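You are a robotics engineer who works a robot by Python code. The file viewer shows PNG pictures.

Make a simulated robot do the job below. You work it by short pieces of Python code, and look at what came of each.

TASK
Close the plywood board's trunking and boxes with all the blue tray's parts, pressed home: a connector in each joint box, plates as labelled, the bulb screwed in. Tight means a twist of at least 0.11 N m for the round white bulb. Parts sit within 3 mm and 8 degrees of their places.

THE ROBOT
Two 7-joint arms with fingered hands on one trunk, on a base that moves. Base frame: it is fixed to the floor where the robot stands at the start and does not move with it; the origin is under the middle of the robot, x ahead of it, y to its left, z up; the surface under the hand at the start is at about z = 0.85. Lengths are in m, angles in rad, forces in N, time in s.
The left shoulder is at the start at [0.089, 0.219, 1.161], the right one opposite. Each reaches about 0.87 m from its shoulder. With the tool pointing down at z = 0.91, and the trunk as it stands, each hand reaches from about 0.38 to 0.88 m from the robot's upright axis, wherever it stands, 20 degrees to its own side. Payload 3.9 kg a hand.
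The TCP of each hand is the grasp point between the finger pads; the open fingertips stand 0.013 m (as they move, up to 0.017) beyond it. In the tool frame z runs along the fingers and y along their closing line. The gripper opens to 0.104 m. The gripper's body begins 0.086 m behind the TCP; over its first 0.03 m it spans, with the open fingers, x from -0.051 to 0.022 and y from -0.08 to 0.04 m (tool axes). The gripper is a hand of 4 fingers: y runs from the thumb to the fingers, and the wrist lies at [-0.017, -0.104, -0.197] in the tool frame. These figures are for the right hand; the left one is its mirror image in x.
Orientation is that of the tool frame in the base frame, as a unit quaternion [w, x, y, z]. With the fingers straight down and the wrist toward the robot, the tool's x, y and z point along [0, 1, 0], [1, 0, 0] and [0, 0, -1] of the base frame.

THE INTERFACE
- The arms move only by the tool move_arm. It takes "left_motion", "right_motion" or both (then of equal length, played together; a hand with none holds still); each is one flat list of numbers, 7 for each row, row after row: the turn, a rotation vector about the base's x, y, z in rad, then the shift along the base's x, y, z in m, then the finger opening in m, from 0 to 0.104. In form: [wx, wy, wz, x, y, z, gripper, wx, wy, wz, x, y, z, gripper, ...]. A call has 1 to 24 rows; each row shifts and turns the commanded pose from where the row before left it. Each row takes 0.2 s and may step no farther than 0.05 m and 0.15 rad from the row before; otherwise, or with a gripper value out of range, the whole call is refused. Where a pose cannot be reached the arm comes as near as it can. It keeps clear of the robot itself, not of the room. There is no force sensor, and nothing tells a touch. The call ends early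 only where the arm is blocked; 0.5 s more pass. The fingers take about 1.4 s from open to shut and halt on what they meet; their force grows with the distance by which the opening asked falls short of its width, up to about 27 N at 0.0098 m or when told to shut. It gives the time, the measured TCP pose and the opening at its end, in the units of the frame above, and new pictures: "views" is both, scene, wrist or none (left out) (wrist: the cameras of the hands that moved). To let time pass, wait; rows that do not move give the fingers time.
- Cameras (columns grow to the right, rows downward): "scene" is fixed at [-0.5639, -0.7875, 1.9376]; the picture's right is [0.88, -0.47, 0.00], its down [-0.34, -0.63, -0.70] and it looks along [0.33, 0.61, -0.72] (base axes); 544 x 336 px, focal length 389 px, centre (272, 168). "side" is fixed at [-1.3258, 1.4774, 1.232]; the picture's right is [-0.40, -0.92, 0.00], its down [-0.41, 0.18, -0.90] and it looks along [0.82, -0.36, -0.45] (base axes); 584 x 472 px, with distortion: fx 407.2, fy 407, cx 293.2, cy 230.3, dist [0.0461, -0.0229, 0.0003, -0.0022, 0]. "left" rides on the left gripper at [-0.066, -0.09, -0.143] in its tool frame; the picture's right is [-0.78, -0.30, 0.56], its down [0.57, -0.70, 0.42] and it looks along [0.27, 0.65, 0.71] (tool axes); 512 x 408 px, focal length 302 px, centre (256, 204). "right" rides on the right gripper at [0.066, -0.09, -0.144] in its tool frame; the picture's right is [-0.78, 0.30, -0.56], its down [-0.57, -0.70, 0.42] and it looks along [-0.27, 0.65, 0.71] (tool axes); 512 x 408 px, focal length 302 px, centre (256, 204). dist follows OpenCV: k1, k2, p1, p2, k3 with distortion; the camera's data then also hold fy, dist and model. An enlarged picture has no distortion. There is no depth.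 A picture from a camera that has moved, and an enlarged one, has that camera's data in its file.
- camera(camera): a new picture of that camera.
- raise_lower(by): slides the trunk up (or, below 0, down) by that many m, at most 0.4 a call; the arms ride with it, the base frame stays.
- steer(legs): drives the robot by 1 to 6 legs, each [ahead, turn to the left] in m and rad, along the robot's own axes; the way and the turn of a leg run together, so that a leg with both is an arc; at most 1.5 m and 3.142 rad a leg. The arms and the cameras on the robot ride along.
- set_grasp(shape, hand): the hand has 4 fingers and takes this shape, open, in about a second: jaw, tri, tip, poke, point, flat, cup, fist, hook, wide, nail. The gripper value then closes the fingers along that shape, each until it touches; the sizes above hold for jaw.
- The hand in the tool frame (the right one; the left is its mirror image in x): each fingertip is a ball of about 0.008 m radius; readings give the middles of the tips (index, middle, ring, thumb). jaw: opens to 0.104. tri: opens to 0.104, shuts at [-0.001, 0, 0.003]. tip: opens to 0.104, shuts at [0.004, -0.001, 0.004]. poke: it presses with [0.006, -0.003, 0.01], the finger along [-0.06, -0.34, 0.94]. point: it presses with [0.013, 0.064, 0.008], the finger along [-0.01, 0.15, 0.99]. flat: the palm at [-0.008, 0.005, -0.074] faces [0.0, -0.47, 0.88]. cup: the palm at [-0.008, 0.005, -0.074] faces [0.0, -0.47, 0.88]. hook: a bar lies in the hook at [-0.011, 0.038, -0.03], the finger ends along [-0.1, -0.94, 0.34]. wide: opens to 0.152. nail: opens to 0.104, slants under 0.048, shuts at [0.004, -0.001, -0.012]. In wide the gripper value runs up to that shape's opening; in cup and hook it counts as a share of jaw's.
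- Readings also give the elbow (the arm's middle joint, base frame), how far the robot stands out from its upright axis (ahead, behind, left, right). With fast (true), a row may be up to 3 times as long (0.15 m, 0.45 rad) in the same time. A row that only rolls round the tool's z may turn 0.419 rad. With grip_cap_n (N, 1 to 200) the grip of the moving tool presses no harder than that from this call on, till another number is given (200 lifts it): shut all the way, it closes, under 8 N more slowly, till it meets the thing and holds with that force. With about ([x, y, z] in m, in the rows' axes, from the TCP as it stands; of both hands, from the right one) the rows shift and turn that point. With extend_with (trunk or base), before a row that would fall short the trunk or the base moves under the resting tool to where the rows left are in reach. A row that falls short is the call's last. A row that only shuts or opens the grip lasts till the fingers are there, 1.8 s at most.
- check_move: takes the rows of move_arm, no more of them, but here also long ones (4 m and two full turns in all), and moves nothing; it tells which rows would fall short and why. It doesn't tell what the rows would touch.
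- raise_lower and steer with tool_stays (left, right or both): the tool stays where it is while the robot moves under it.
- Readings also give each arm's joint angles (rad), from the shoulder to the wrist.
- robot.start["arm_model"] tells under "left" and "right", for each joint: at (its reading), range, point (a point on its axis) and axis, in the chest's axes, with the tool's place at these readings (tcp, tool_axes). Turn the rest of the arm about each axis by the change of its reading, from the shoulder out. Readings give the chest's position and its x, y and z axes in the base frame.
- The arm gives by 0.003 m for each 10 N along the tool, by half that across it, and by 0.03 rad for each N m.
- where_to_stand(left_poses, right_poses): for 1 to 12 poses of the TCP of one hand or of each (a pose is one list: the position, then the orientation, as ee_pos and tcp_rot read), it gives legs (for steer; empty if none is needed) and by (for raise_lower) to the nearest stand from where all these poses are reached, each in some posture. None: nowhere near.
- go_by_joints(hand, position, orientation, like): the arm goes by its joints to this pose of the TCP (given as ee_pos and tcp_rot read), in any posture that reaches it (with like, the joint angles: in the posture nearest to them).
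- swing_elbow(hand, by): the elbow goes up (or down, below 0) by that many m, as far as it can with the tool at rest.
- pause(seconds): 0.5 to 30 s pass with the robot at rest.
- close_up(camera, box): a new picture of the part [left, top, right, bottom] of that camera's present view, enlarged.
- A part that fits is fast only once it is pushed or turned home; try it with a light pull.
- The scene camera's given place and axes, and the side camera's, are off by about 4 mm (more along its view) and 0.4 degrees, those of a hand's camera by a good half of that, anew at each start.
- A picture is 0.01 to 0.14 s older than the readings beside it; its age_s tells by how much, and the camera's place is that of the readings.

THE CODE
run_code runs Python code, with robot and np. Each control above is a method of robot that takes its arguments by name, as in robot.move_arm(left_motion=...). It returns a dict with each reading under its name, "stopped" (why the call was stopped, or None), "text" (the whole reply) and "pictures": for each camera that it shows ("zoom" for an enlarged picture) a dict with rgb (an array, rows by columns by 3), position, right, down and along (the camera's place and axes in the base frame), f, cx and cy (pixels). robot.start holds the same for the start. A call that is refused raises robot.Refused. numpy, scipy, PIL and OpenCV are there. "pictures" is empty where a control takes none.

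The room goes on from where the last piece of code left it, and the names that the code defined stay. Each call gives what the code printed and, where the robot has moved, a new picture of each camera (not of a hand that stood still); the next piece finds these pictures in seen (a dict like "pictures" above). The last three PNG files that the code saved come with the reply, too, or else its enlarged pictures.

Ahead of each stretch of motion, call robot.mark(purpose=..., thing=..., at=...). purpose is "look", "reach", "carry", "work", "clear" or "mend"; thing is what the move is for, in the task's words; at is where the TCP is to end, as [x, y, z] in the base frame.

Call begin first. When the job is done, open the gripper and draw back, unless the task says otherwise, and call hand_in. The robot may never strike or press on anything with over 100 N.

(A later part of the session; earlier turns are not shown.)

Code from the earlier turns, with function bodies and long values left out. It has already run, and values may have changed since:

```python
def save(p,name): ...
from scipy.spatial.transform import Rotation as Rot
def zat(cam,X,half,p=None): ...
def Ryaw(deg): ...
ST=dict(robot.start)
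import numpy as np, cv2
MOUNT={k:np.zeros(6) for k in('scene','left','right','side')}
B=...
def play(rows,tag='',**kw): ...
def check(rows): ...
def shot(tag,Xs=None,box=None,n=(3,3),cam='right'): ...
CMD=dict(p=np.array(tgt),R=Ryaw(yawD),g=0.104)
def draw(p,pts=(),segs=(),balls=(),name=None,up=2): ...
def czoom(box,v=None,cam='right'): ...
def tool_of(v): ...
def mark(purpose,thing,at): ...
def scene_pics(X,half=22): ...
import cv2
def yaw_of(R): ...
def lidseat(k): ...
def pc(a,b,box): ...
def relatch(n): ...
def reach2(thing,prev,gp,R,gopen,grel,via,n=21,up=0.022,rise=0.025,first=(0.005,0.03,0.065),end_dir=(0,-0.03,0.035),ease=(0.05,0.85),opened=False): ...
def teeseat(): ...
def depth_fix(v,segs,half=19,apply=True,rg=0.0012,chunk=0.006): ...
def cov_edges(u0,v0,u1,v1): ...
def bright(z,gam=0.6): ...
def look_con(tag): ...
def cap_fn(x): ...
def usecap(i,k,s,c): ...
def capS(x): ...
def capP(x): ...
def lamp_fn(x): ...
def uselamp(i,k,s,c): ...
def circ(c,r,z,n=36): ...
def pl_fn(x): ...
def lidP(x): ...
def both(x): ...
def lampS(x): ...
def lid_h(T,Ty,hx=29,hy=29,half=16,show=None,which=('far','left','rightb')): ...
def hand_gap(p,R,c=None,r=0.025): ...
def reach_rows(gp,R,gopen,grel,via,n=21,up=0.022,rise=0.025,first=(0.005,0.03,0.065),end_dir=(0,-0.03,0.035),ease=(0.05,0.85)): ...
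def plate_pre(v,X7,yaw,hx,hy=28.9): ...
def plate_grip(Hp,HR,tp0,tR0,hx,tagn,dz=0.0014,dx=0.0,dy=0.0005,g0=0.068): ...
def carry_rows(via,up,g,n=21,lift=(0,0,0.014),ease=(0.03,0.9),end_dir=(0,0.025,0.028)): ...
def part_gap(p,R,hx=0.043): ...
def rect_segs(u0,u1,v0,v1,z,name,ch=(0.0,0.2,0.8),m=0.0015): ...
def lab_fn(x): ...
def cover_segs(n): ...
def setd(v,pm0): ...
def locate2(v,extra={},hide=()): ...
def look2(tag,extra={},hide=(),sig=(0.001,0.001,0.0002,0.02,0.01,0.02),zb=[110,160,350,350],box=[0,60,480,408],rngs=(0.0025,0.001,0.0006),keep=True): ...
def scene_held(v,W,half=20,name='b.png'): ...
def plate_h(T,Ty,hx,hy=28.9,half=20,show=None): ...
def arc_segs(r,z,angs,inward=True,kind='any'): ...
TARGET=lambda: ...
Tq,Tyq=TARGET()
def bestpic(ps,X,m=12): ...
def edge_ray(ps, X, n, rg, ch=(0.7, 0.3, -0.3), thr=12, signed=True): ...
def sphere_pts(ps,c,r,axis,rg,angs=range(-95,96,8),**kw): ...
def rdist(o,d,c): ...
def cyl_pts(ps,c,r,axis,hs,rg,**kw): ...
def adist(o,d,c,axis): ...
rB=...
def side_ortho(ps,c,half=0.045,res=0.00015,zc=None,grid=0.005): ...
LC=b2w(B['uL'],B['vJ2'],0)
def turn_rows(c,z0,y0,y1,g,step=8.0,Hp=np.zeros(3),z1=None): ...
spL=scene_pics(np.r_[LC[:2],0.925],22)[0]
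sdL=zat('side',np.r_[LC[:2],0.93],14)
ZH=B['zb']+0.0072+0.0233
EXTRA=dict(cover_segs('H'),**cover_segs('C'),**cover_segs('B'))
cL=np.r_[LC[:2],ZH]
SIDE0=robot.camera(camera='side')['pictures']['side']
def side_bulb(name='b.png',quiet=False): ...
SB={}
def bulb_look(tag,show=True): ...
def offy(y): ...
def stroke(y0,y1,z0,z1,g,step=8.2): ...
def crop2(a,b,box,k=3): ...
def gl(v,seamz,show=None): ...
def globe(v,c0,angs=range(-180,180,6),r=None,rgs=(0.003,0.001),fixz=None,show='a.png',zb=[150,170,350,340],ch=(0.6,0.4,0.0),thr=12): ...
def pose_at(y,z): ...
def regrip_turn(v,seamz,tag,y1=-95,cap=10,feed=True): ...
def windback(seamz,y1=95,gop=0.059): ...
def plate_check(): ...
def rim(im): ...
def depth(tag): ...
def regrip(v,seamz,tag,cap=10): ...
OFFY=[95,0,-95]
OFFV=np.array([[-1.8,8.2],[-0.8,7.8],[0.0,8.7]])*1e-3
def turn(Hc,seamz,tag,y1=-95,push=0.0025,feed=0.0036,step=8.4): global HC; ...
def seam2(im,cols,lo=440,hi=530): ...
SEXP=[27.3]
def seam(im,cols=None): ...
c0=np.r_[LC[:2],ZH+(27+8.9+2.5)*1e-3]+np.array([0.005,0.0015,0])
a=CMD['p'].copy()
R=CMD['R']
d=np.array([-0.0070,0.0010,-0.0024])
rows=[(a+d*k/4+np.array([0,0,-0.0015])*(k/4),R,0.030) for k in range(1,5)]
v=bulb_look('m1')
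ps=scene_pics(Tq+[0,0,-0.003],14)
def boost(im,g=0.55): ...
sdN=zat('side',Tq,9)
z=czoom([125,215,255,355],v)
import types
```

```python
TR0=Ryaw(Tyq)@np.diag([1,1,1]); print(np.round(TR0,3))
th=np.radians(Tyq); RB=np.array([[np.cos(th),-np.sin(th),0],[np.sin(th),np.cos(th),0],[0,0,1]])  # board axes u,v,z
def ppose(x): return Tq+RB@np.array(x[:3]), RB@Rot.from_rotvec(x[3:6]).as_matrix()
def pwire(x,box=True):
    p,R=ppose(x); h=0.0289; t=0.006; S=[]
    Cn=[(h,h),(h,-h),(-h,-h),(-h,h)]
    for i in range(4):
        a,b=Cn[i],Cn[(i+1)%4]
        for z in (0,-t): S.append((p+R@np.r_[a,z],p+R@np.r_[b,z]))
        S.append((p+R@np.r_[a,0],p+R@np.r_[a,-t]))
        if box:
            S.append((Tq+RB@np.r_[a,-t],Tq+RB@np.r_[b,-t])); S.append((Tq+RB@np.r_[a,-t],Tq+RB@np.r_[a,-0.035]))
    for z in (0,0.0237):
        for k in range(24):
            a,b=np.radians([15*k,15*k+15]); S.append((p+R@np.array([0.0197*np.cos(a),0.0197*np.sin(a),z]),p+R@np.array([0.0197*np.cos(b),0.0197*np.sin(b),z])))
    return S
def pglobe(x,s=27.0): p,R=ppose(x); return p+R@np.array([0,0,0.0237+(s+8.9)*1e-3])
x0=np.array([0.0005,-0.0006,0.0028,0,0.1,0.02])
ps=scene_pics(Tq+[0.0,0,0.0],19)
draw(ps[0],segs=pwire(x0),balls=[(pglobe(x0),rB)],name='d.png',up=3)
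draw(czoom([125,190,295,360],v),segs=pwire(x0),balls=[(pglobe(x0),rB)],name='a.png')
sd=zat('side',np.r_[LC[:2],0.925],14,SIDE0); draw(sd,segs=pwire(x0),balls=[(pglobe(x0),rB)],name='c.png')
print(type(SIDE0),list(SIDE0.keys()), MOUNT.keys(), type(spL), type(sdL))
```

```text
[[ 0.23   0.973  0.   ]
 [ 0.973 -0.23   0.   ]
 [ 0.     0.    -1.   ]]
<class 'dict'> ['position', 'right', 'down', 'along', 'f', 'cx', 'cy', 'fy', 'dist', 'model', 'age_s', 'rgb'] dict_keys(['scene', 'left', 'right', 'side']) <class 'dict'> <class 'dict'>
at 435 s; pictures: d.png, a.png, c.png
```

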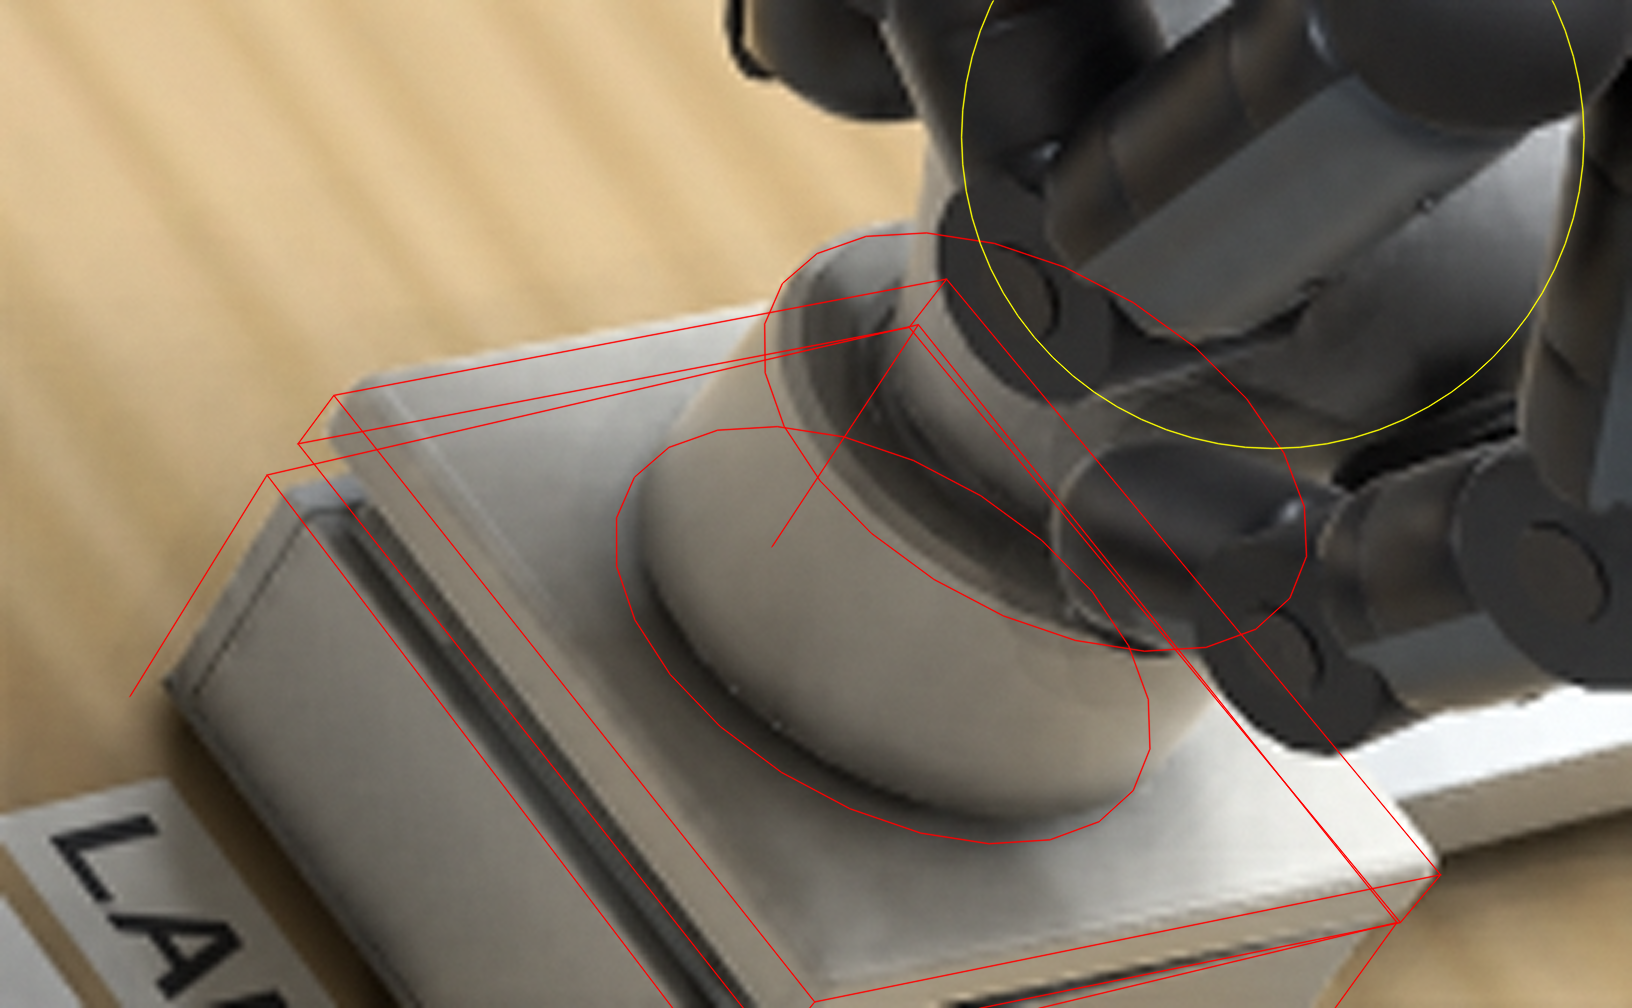

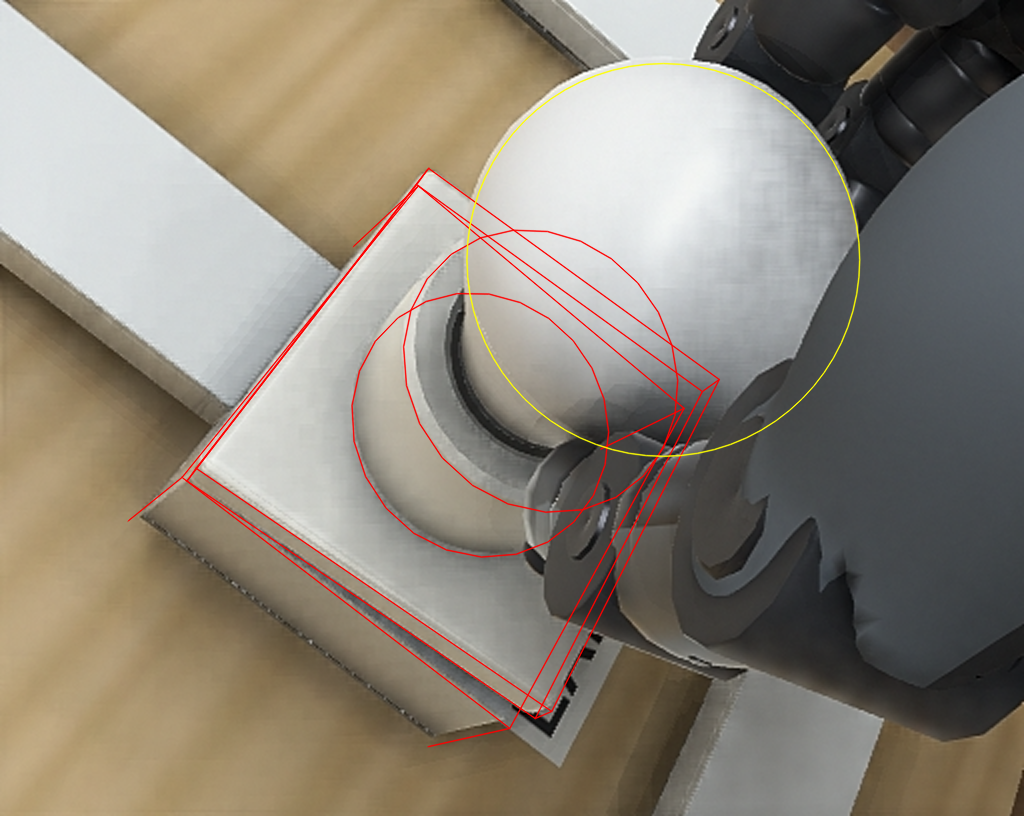

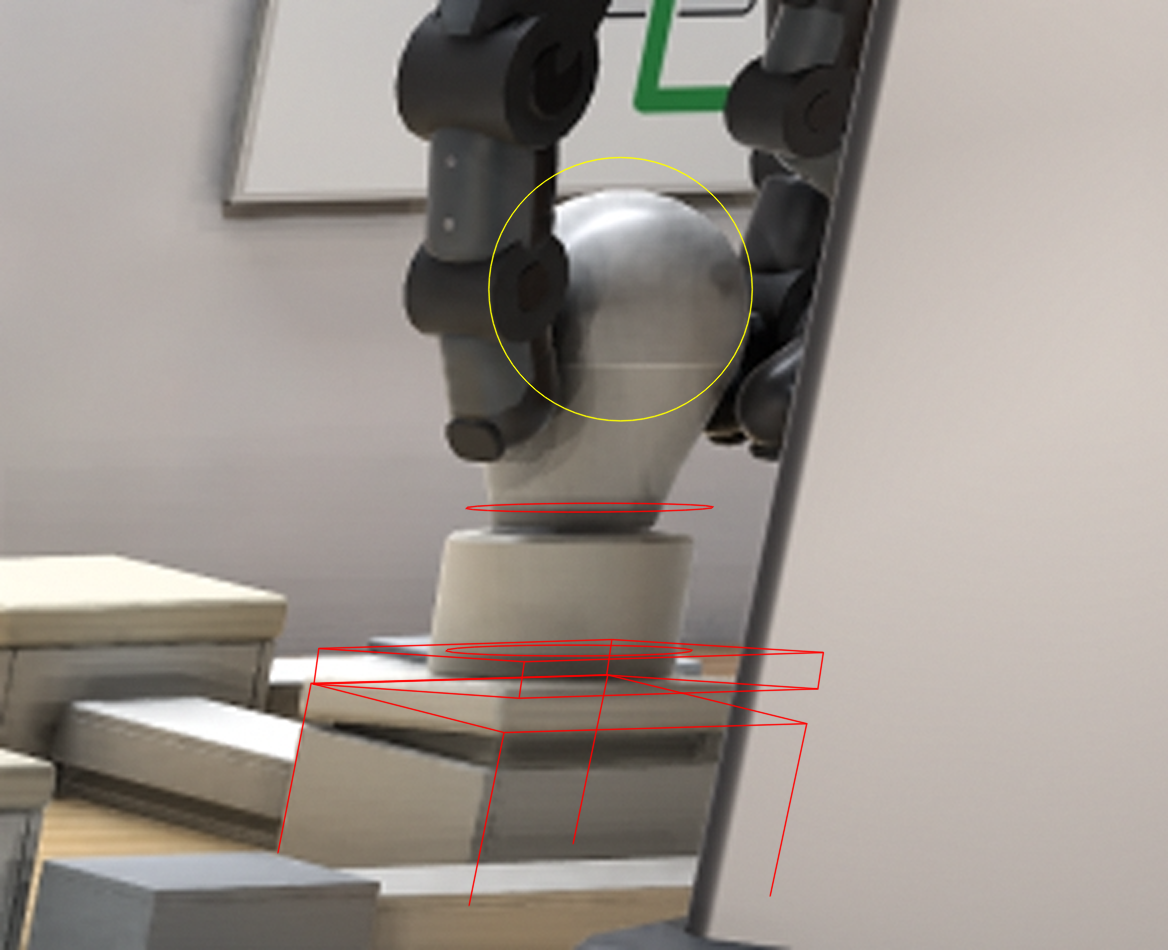

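```python
def shifted(p,du,dv): return dict(p,cx=p['cx']+du,cy=p['cy']+dv)
print(spL['f'],spL['rgb'].shape,sdL['f'],np.round(spL['position'],4),np.round(ps[0]['position'],4),np.round(sdL['position'],4),np.round(sd['position'],4))
hb=0.0266
def pwire(x,box=True):
    p,R=ppose(x); h=0.0289; t=0.006; S=[]
    Cn=np.array([(1,1),(1,-1),(-1,-1),(-1,1)],float)
    for i in range(4):
        a,b=Cn[i],Cn[(i+1)%4]
        for z in (0,-t): S.append((p+R@np.r_[a*h,z],p+R@np.r_[b*h,z]))
        S.append((p+R@np.r_[a*h,0],p+R@np.r_[a*h,-t]))
        if box:
            S.append((Tq+RB@np.r_[a*hb,-t],Tq+RB@np.r_[b*hb,-t])); S.append((Tq+RB@np.r_[a*hb,-t],Tq+RB@np.r_[a*hb,-0.035]))
    for z in (0,0.0237):
        for k in range(24):
            a,b=np.radians([15*k,15*k+15]); S.append((p+R@np.array([0.0197*np.cos(a),0.0197*np.sin(a),z]),p+R@np.array([0.0197*np.cos(b),0.0197*np.sin(b),z])))
    return S
draw(spL,segs=pwire(np.zeros(6)),name='d.png',up=3)
im=draw(shifted(sdL,-8.5,16),segs=pwire(np.zeros(6)),up=4); save(im[1000:1850,500:1700],'c.png')
im=draw(shifted(sd,-8.5,16),segs=pwire(x0),balls=[(pglobe(x0),rB)],up=4); save(im[300:1750,500:1700],'a.png')
```

```text
4813.1 (336, 544, 3) 6440.6 [-0.5648 -0.784   1.9368] [-0.5648 -0.784   1.9368] [-1.3258  1.4774  1.232 ] [-1.3258  1.4774  1.232 ]
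at 435 s; pictures: d.png, c.png, a.png
```

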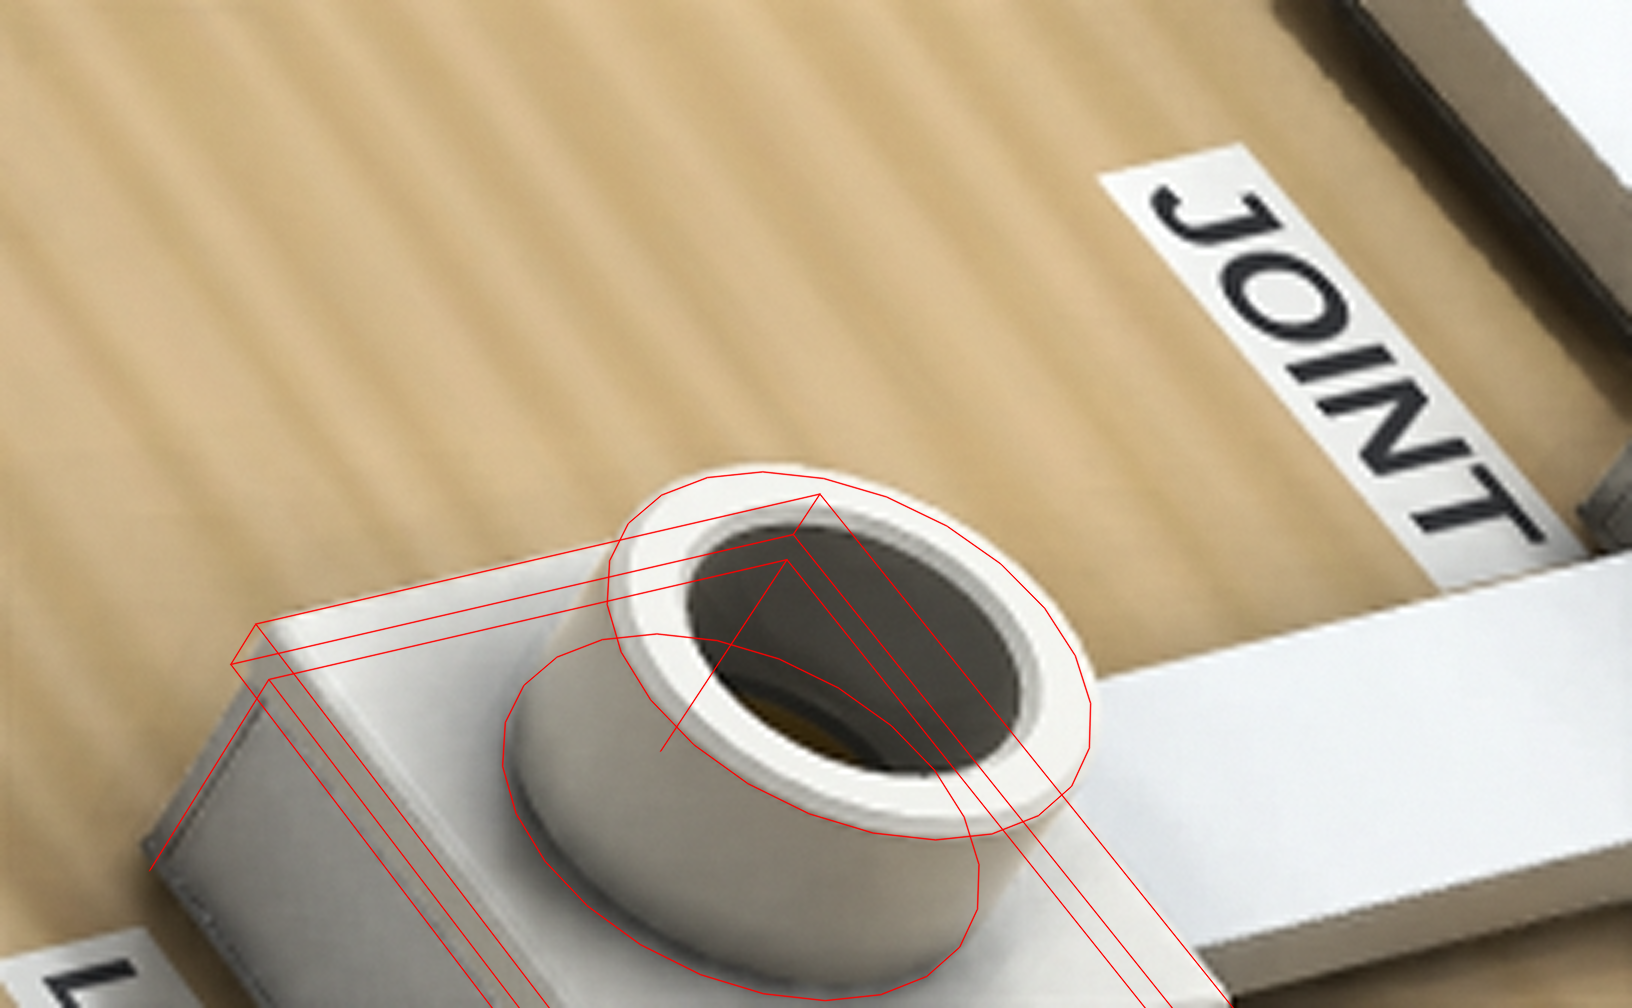

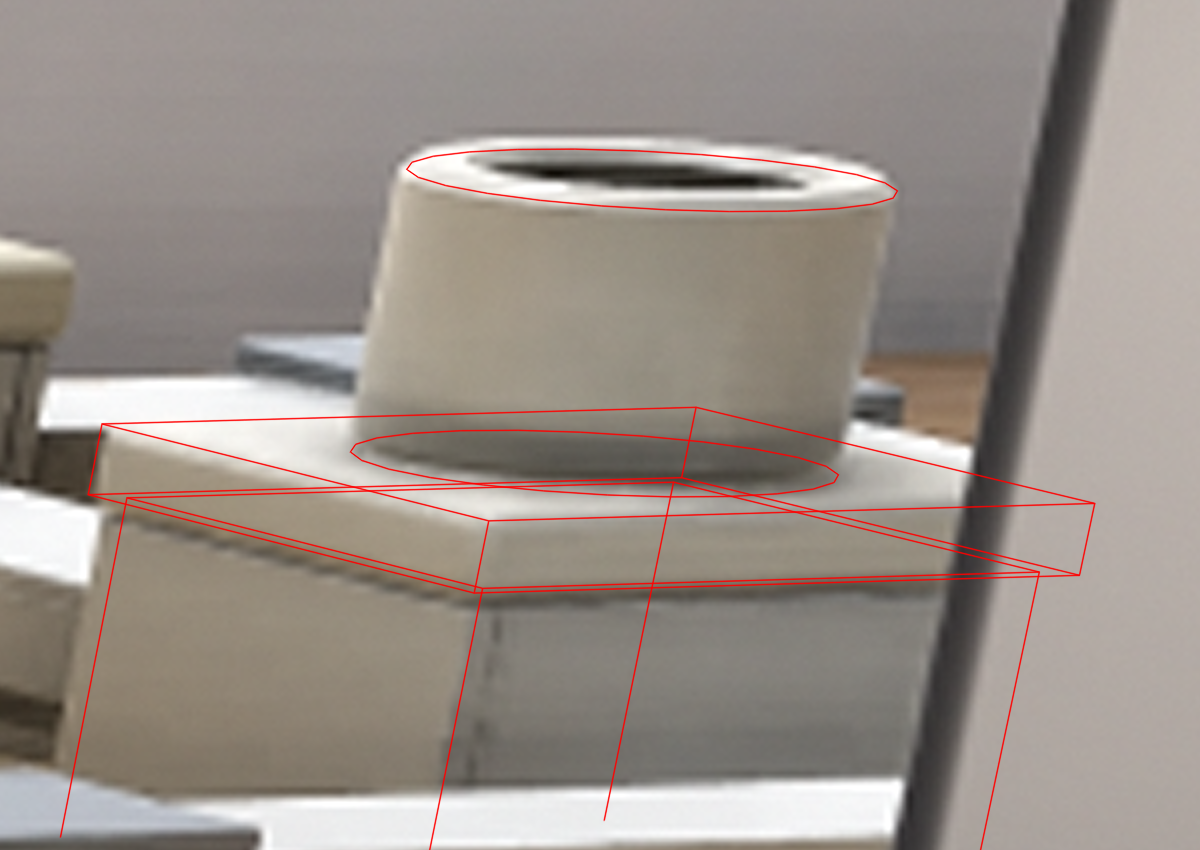

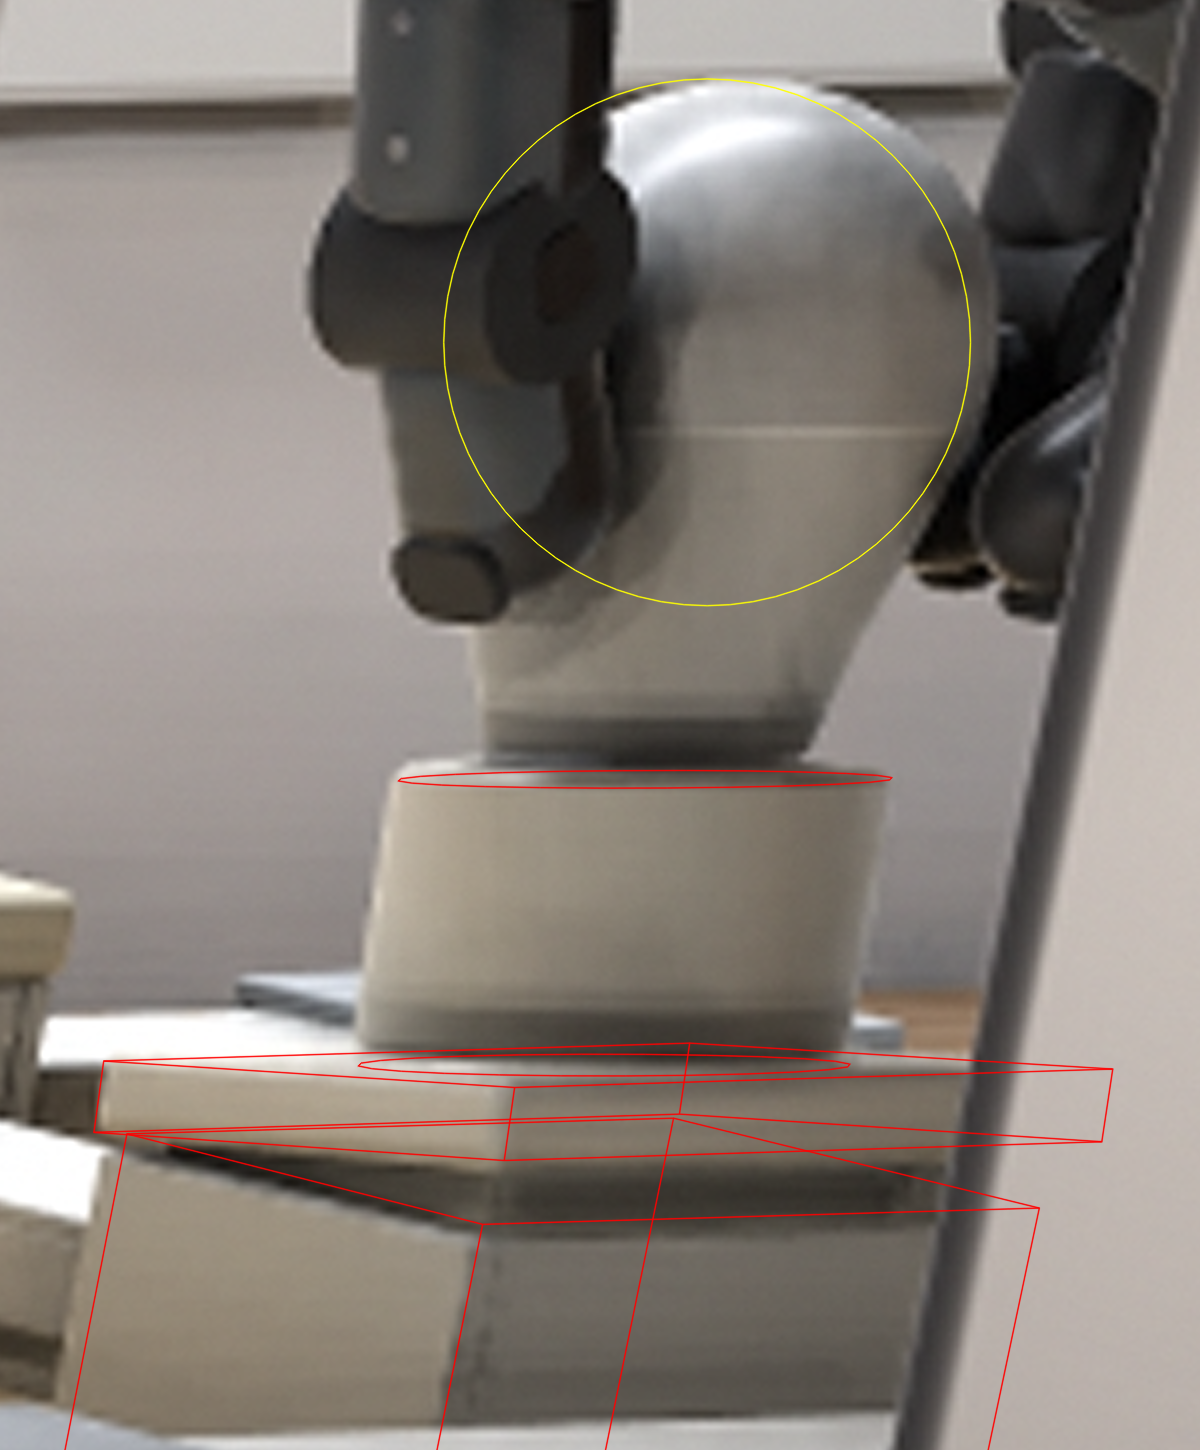

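```python
G,Hc=globe(v,pglobe(x0),angs=range(-100,60,4),rgs=(0.003,0.002,0.0008),fixz=None,show=None,ch=(0.0,0.5,0.5),thr=10,zb=[130,190,330,350])
print('board',np.round(RB.T@(G-cL)*1e3,2))
tilt=Rot.from_rotvec(RB@np.array([0,0.10,0])).as_matrix()
def gpose(G,y,T=np.eye(3),h=(-0.0004,0.0002,0.0045),dz=0.0): R=T@Ryaw(y); return G-R@np.array(h)-offy(y)+[0,0,dz],R
a=CMD['p'].copy(); R0=CMD['R'].copy(); y0=yaw_of(R0); gop=0.062
pm_,_=gpose(G,-30,tilt); half=Rot.from_rotvec(RB@np.array([0,0.05,0])).as_matrix()
rows=[(a,R0,gop),((a+pm_)/2+[0,0,0.001],half@Ryaw(y0+6),gop),(pm_,tilt@Ryaw(y0+12),gop)]
y1=48; n=7; rows+=[(pm_,tilt@Ryaw(y0+12+(y1-8-y0-12)*k/n),gop) for k in range(1,n+1)]
pe,Re=gpose(G,y1,tilt); rows+=[(pe,Re,gop-0.004)]
print(np.round((pm_-a)*1e3,1),np.round((pe-pm_)*1e3,1),OFFY,np.round(OFFV*1e3,1))
print(check(rows))
```

```text
globe-axis [ 6.35 -3.01 38.3 ] in tool [12.84  1.8  -8.09] n 31 / 33 rms 0.059
board [ 6.87 -1.47 38.3 ]
[12.6 -3.  11.6] [ 0.3 -0.2  0. ] [95, 0, -95] [[-1.8  8.2]
 [-0.8  7.8]
 [ 0.   8.7]]
every row is in reach
right fingertips at the last pose, as now bent (base frame): [[0.426, -0.425, 0.957], [0.437, -0.443, 0.957], [0.44, -0.477, 1.023], [0.395, -0.466, 0.962]]
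at 435 s; pictures: scene, side
```

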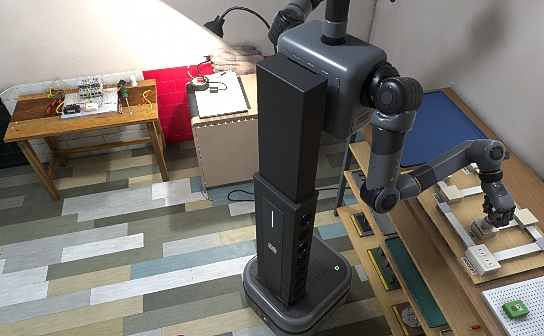

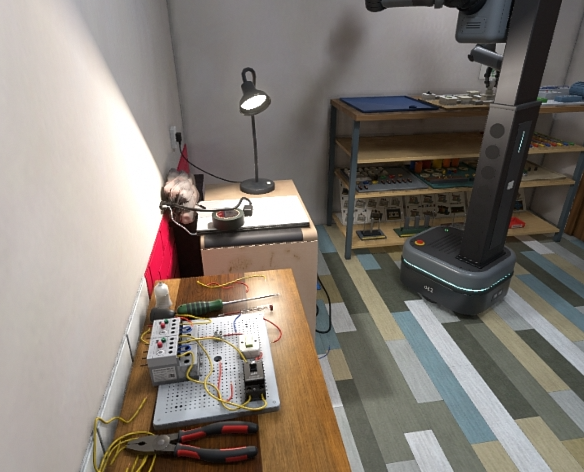

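```python
mark('mend','lamp holder plate',pe); play(rows,'recentre')
v=shot('m2',box=[0,60,480,408],n=(4,4)); locate2(v,EXTRA,hide=('sup','j2')); tp,tR=tool_of(v)
print('tool',np.round((tp-cL)*1e3,1),'tool-cmd',np.round((tp-CMD['p'])*1e3,1),np.round(Rot.from_matrix(tR@CMD['R'].T).as_rotvec()*1e3,1))
G,Hc=globe(v,G,angs=range(-100,60,4),rgs=(0.003,0.002,0.0008),fixz=None,show=None,ch=(0.0,0.5,0.5),thr=10,zb=[130,190,330,350]); print('board',np.round(RB.T@(G-cL)*1e3,2))
z=czoom([130,220,290,360],v); save(cv2.resize(boost(z['rgb'],0.75),None,fx=2.5,fy=2.5,interpolation=cv2.INTER_CUBIC),'a.png')
sd=zat('side',np.r_[LC[:2],0.925],14,SIDE0); im=cv2.resize(boost(sd['rgb'],0.75),None,fx=4,fy=4,interpolation=cv2.INTER_CUBIC); save(im[300:1750,500:1700],'c.png')
ps=scene_pics(Tq+[0.0,0,-0.01],19); save(cv2.resize(boost(ps[0]['rgb'],0.75),None,fx=2.5,fy=2.5,interpolation=cv2.INTER_CUBIC),'d.png')
```

```text
recentre t=438.7 tcp [ 414.3 -452.2  962.5] err mm [-1.2  5.6 -0.4] mrad [-2.  4. -9.] gap 57.8 cz 1.343 q [-0.7   0.87  0.6   1.87  1.6  -1.26 -0.94] 
located {'sw': 9, 'j1': 11, 'lamp': 11, 'H': 32, 'C': 1, 'B': 8} [ 0.2 -0.6  1.   1.  -1.  -1. ]
tool [ 5.7 -4.4 41.5] tool-cmd [-2.   6.6 -1.3] [-0.7  8.1 -8.4]
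globe-axis [-7.38 -5.23 50.58] in tool [ 9.85 -9.91 -7.7 ] n 12 / 19 rms 0.065
board [-5.97 -6.79 50.58]
at 439 s; pictures: scene, right, side, a.png, c.png, d.png
```

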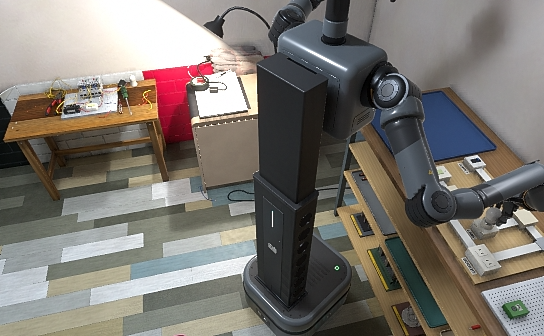

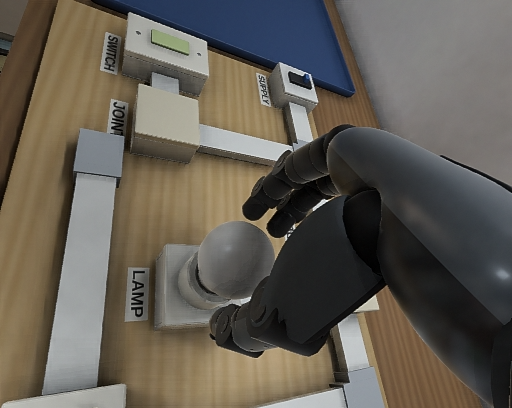

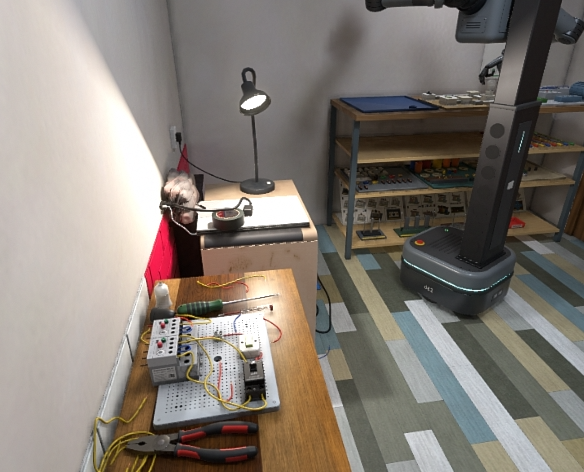

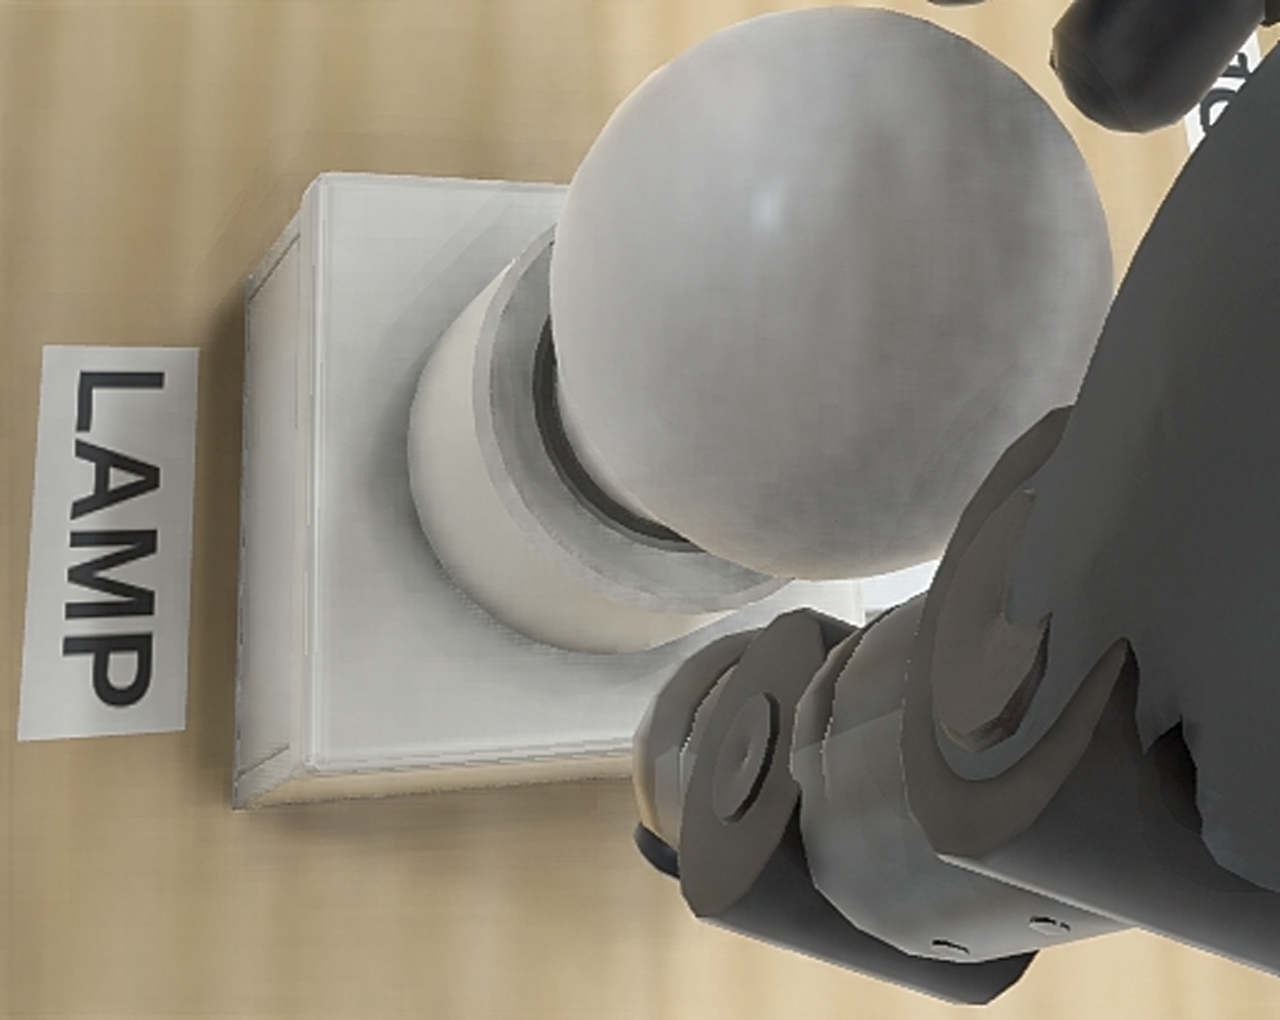

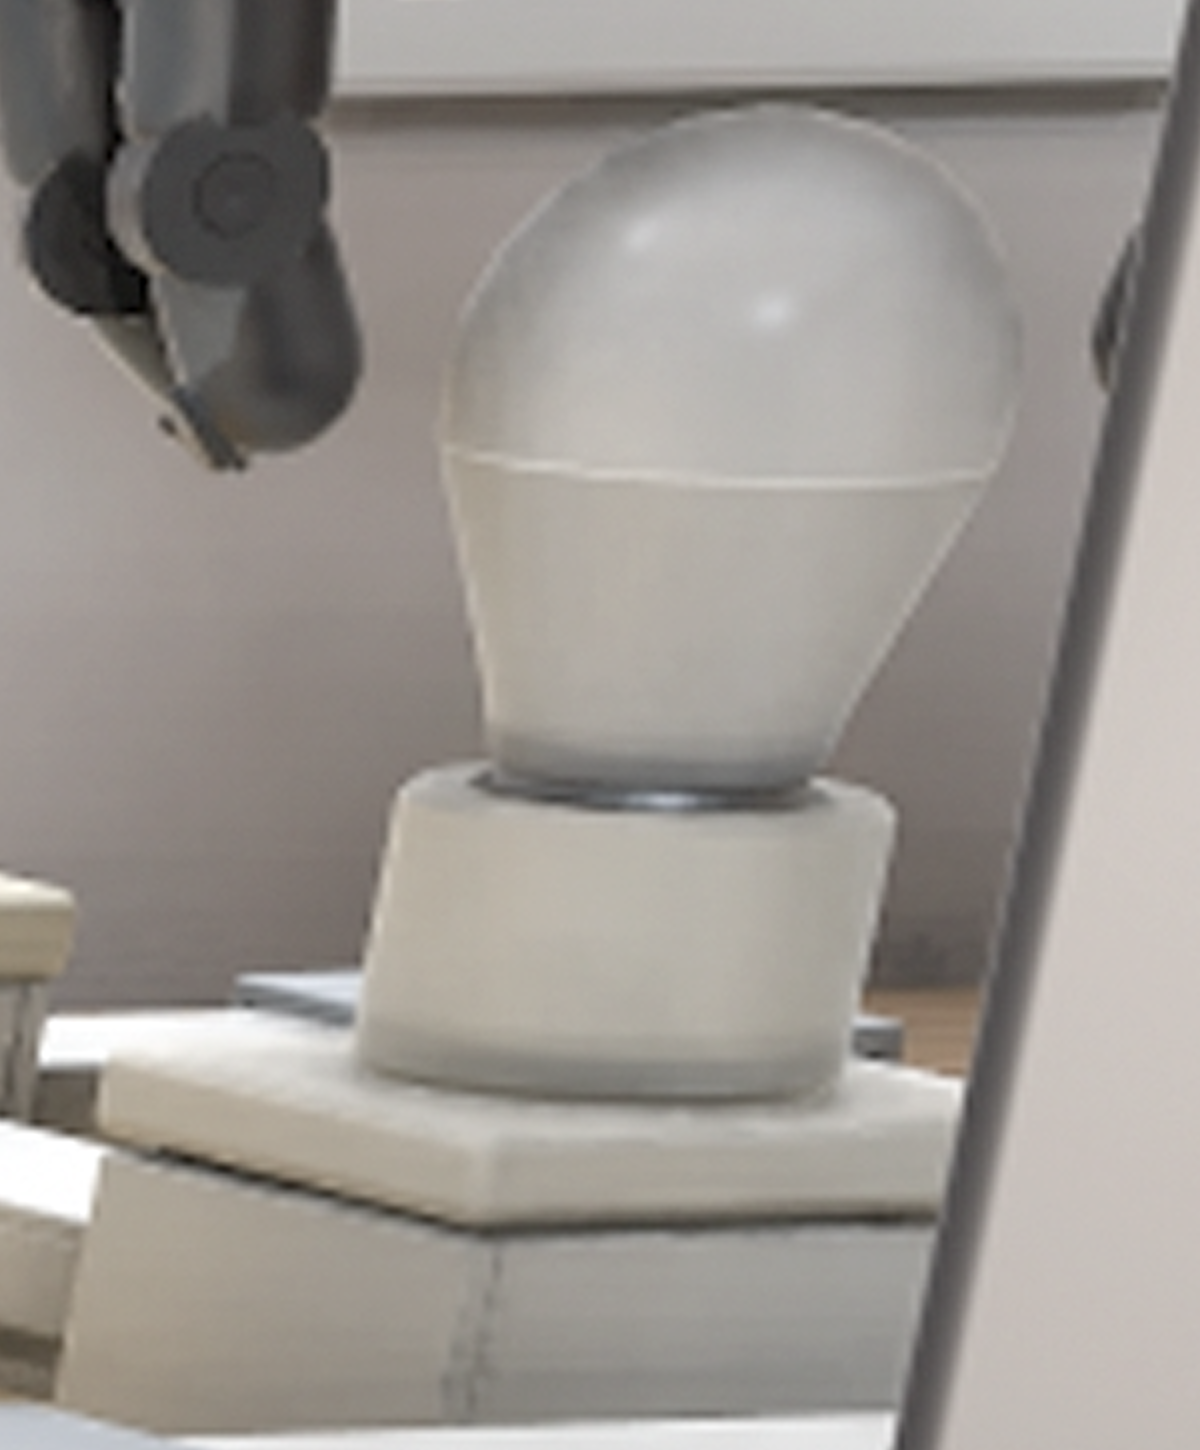

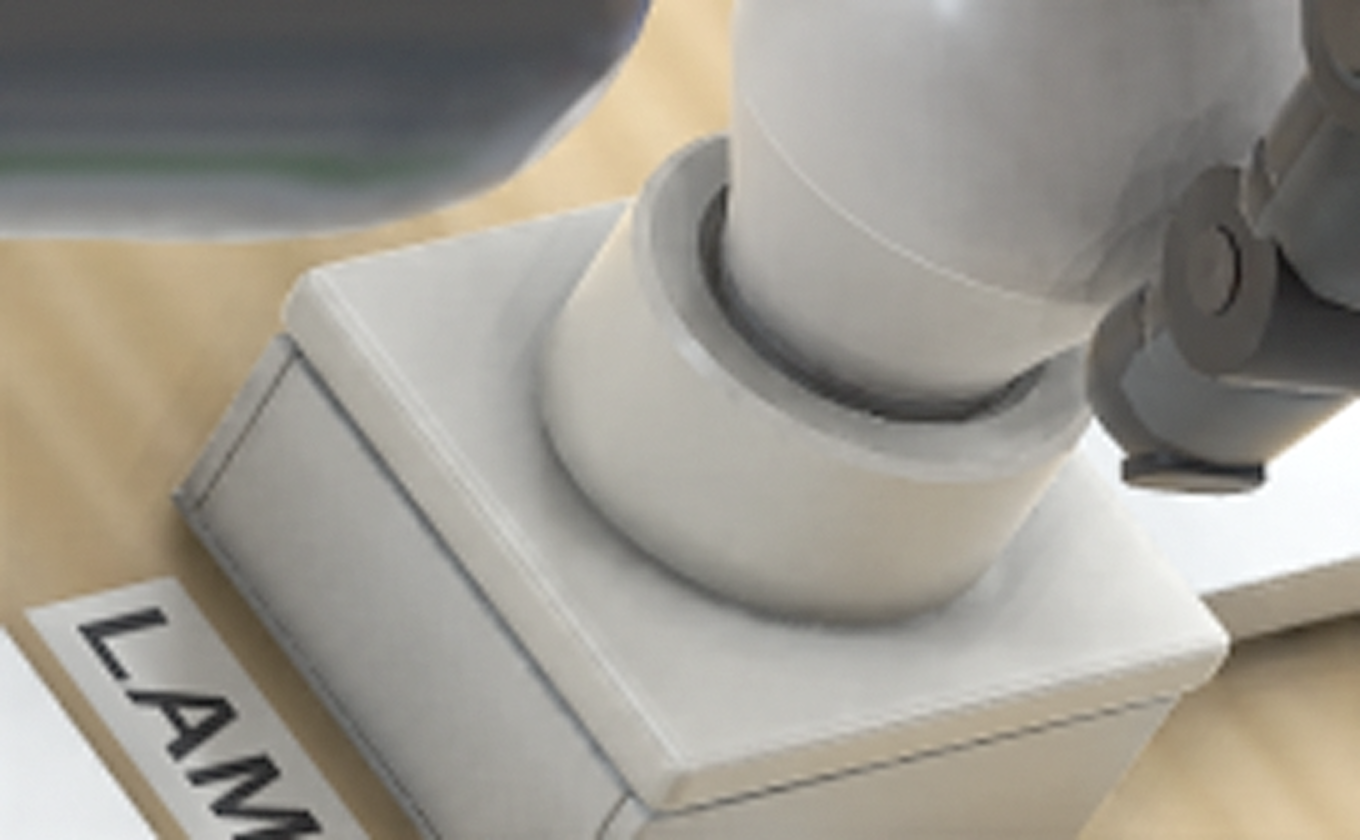

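```python
SEXP[0]=28.3
SB['m2']=side_bulb('b.png'); print(seam(SB['m2'])); depth('m2')
sz=seam(SB['m2'])[0]
G,Hc=globe(v,np.r_[LC[:2],ZH+(sz+8.9)*1e-3],angs=range(-100,100,4),rgs=(0.003,0.002,0.0008),fixz=0.00005,show='a.png',ch=(0.0,0.5,0.5),thr=10,zb=[130,190,330,350])
```

```text
(28.44, [28.4, 28.5, 28.47, 28.47, 28.2, 28.59])
m2 seam 28.44 rim lift [1.35 0.97] seam over holder 27.28
globe-axis [-0.68 -0.7  37.34] in tool [ 6.78 -1.34  4.87] n 34 / 39 rms 0.076
at 439 s; pictures: b.png, a.png
```

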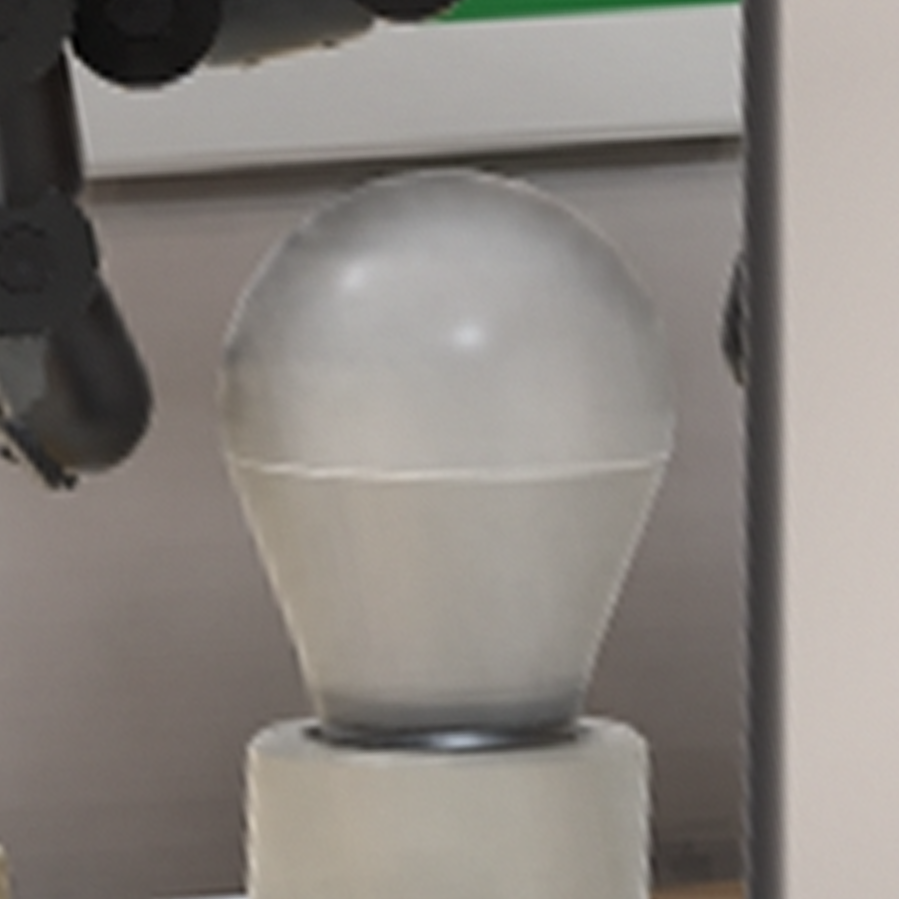

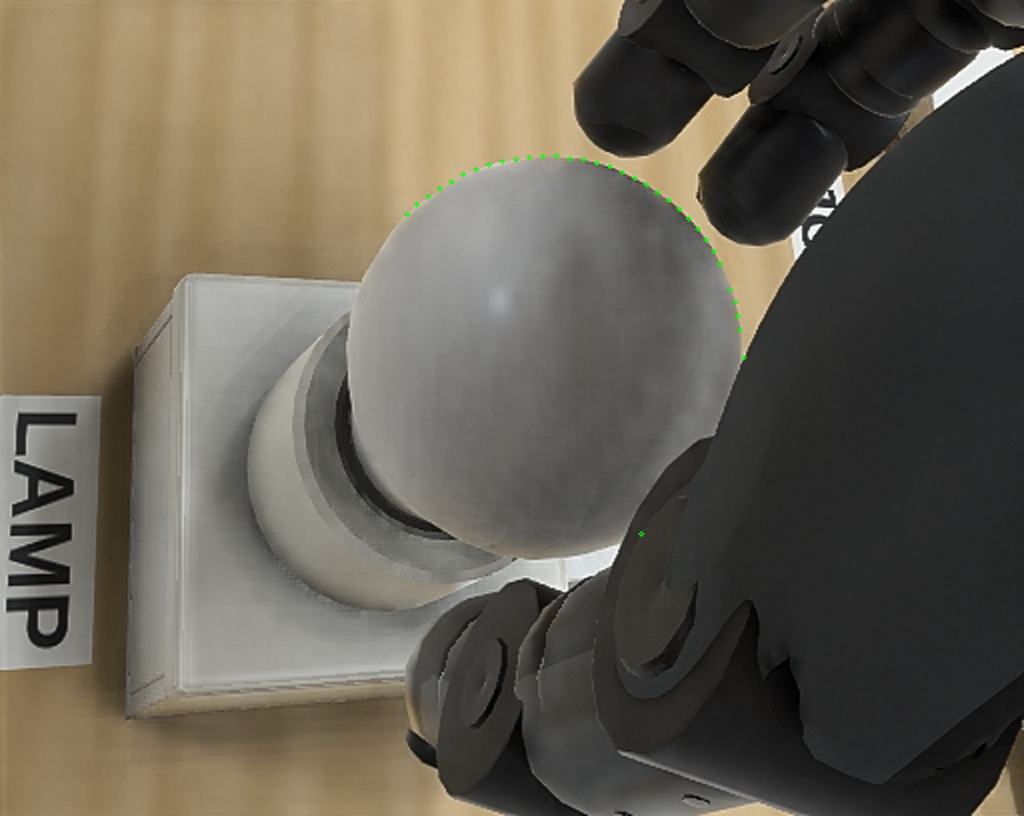

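```python
a=CMD['p'].copy(); y=48
pe,Re=gpose(G,y,np.eye(3),h=(-0.0005,0.0,0.012),dz=0.0008); pe=pe+[0.0003,0.0002,0]
rows=[((a+pe)/2,half@Ryaw(y),0.055),(pe,Re,0.050)]
mark('mend','lamp holder plate',pe); play(rows,'pre')
v=shot('m3',box=[0,60,480,408],n=(4,4)); locate2(v,EXTRA,hide=('sup','j2')); tp,tR=tool_of(v)
print('tool',np.round((tp-cL)*1e3,1),'tool-cmd',np.round((tp-CMD['p'])*1e3,1),np.round(Rot.from_matrix(tR@CMD['R'].T).as_rotvec()*1e3,1))
SB['m3']=side_bulb('b.png'); depth('m3'); sz=seam(SB['m3'])[0]
G,Hc=globe(v,np.r_[G[:2],ZH+(sz+8.9)*1e-3],angs=range(-100,70,4),rgs=(0.002,0.0008),fixz=0.00005,show='a.png',ch=(0.0,0.5,0.5),thr=10,zb=[130,190,330,350]); print(ST['right_fingertips'])
```

```text
pre t=439.6 tcp [ 406.8 -448.1  969.3] err mm [-1.6  6.9 -0.9] mrad [-2.  7. -8.] gap 48.3 cz 1.342 q [-0.77  0.8   0.64  1.96  1.57 -1.2  -0.99] 
located {'sw': 9, 'j1': 12, 'lamp': 11, 'H': 27, 'B': 7} [-0.   1.1  0.7  1.  -0.5  0.8]
tool [-1.5 -0.7 47.9] tool-cmd [-2.   7.5 -2.2] [-0.2  7.8 -6.1]
m3 seam 28.42 rim lift [1.38 0.98] seam over holder 27.24
globe-axis [-0.67 -0.87 37.32] in tool [-0.77  0.44 10.6 ] n 17 / 27 rms 0.09
[[0.0093, 0.0329, 0.0036], [-0.011, 0.0327, 0.004], [-0.0293, -0.0074, -0.0559], [0.0002, -0.0297, 0.0028]]
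at 440 s; pictures: scene, right, side, b.png, a.png
```

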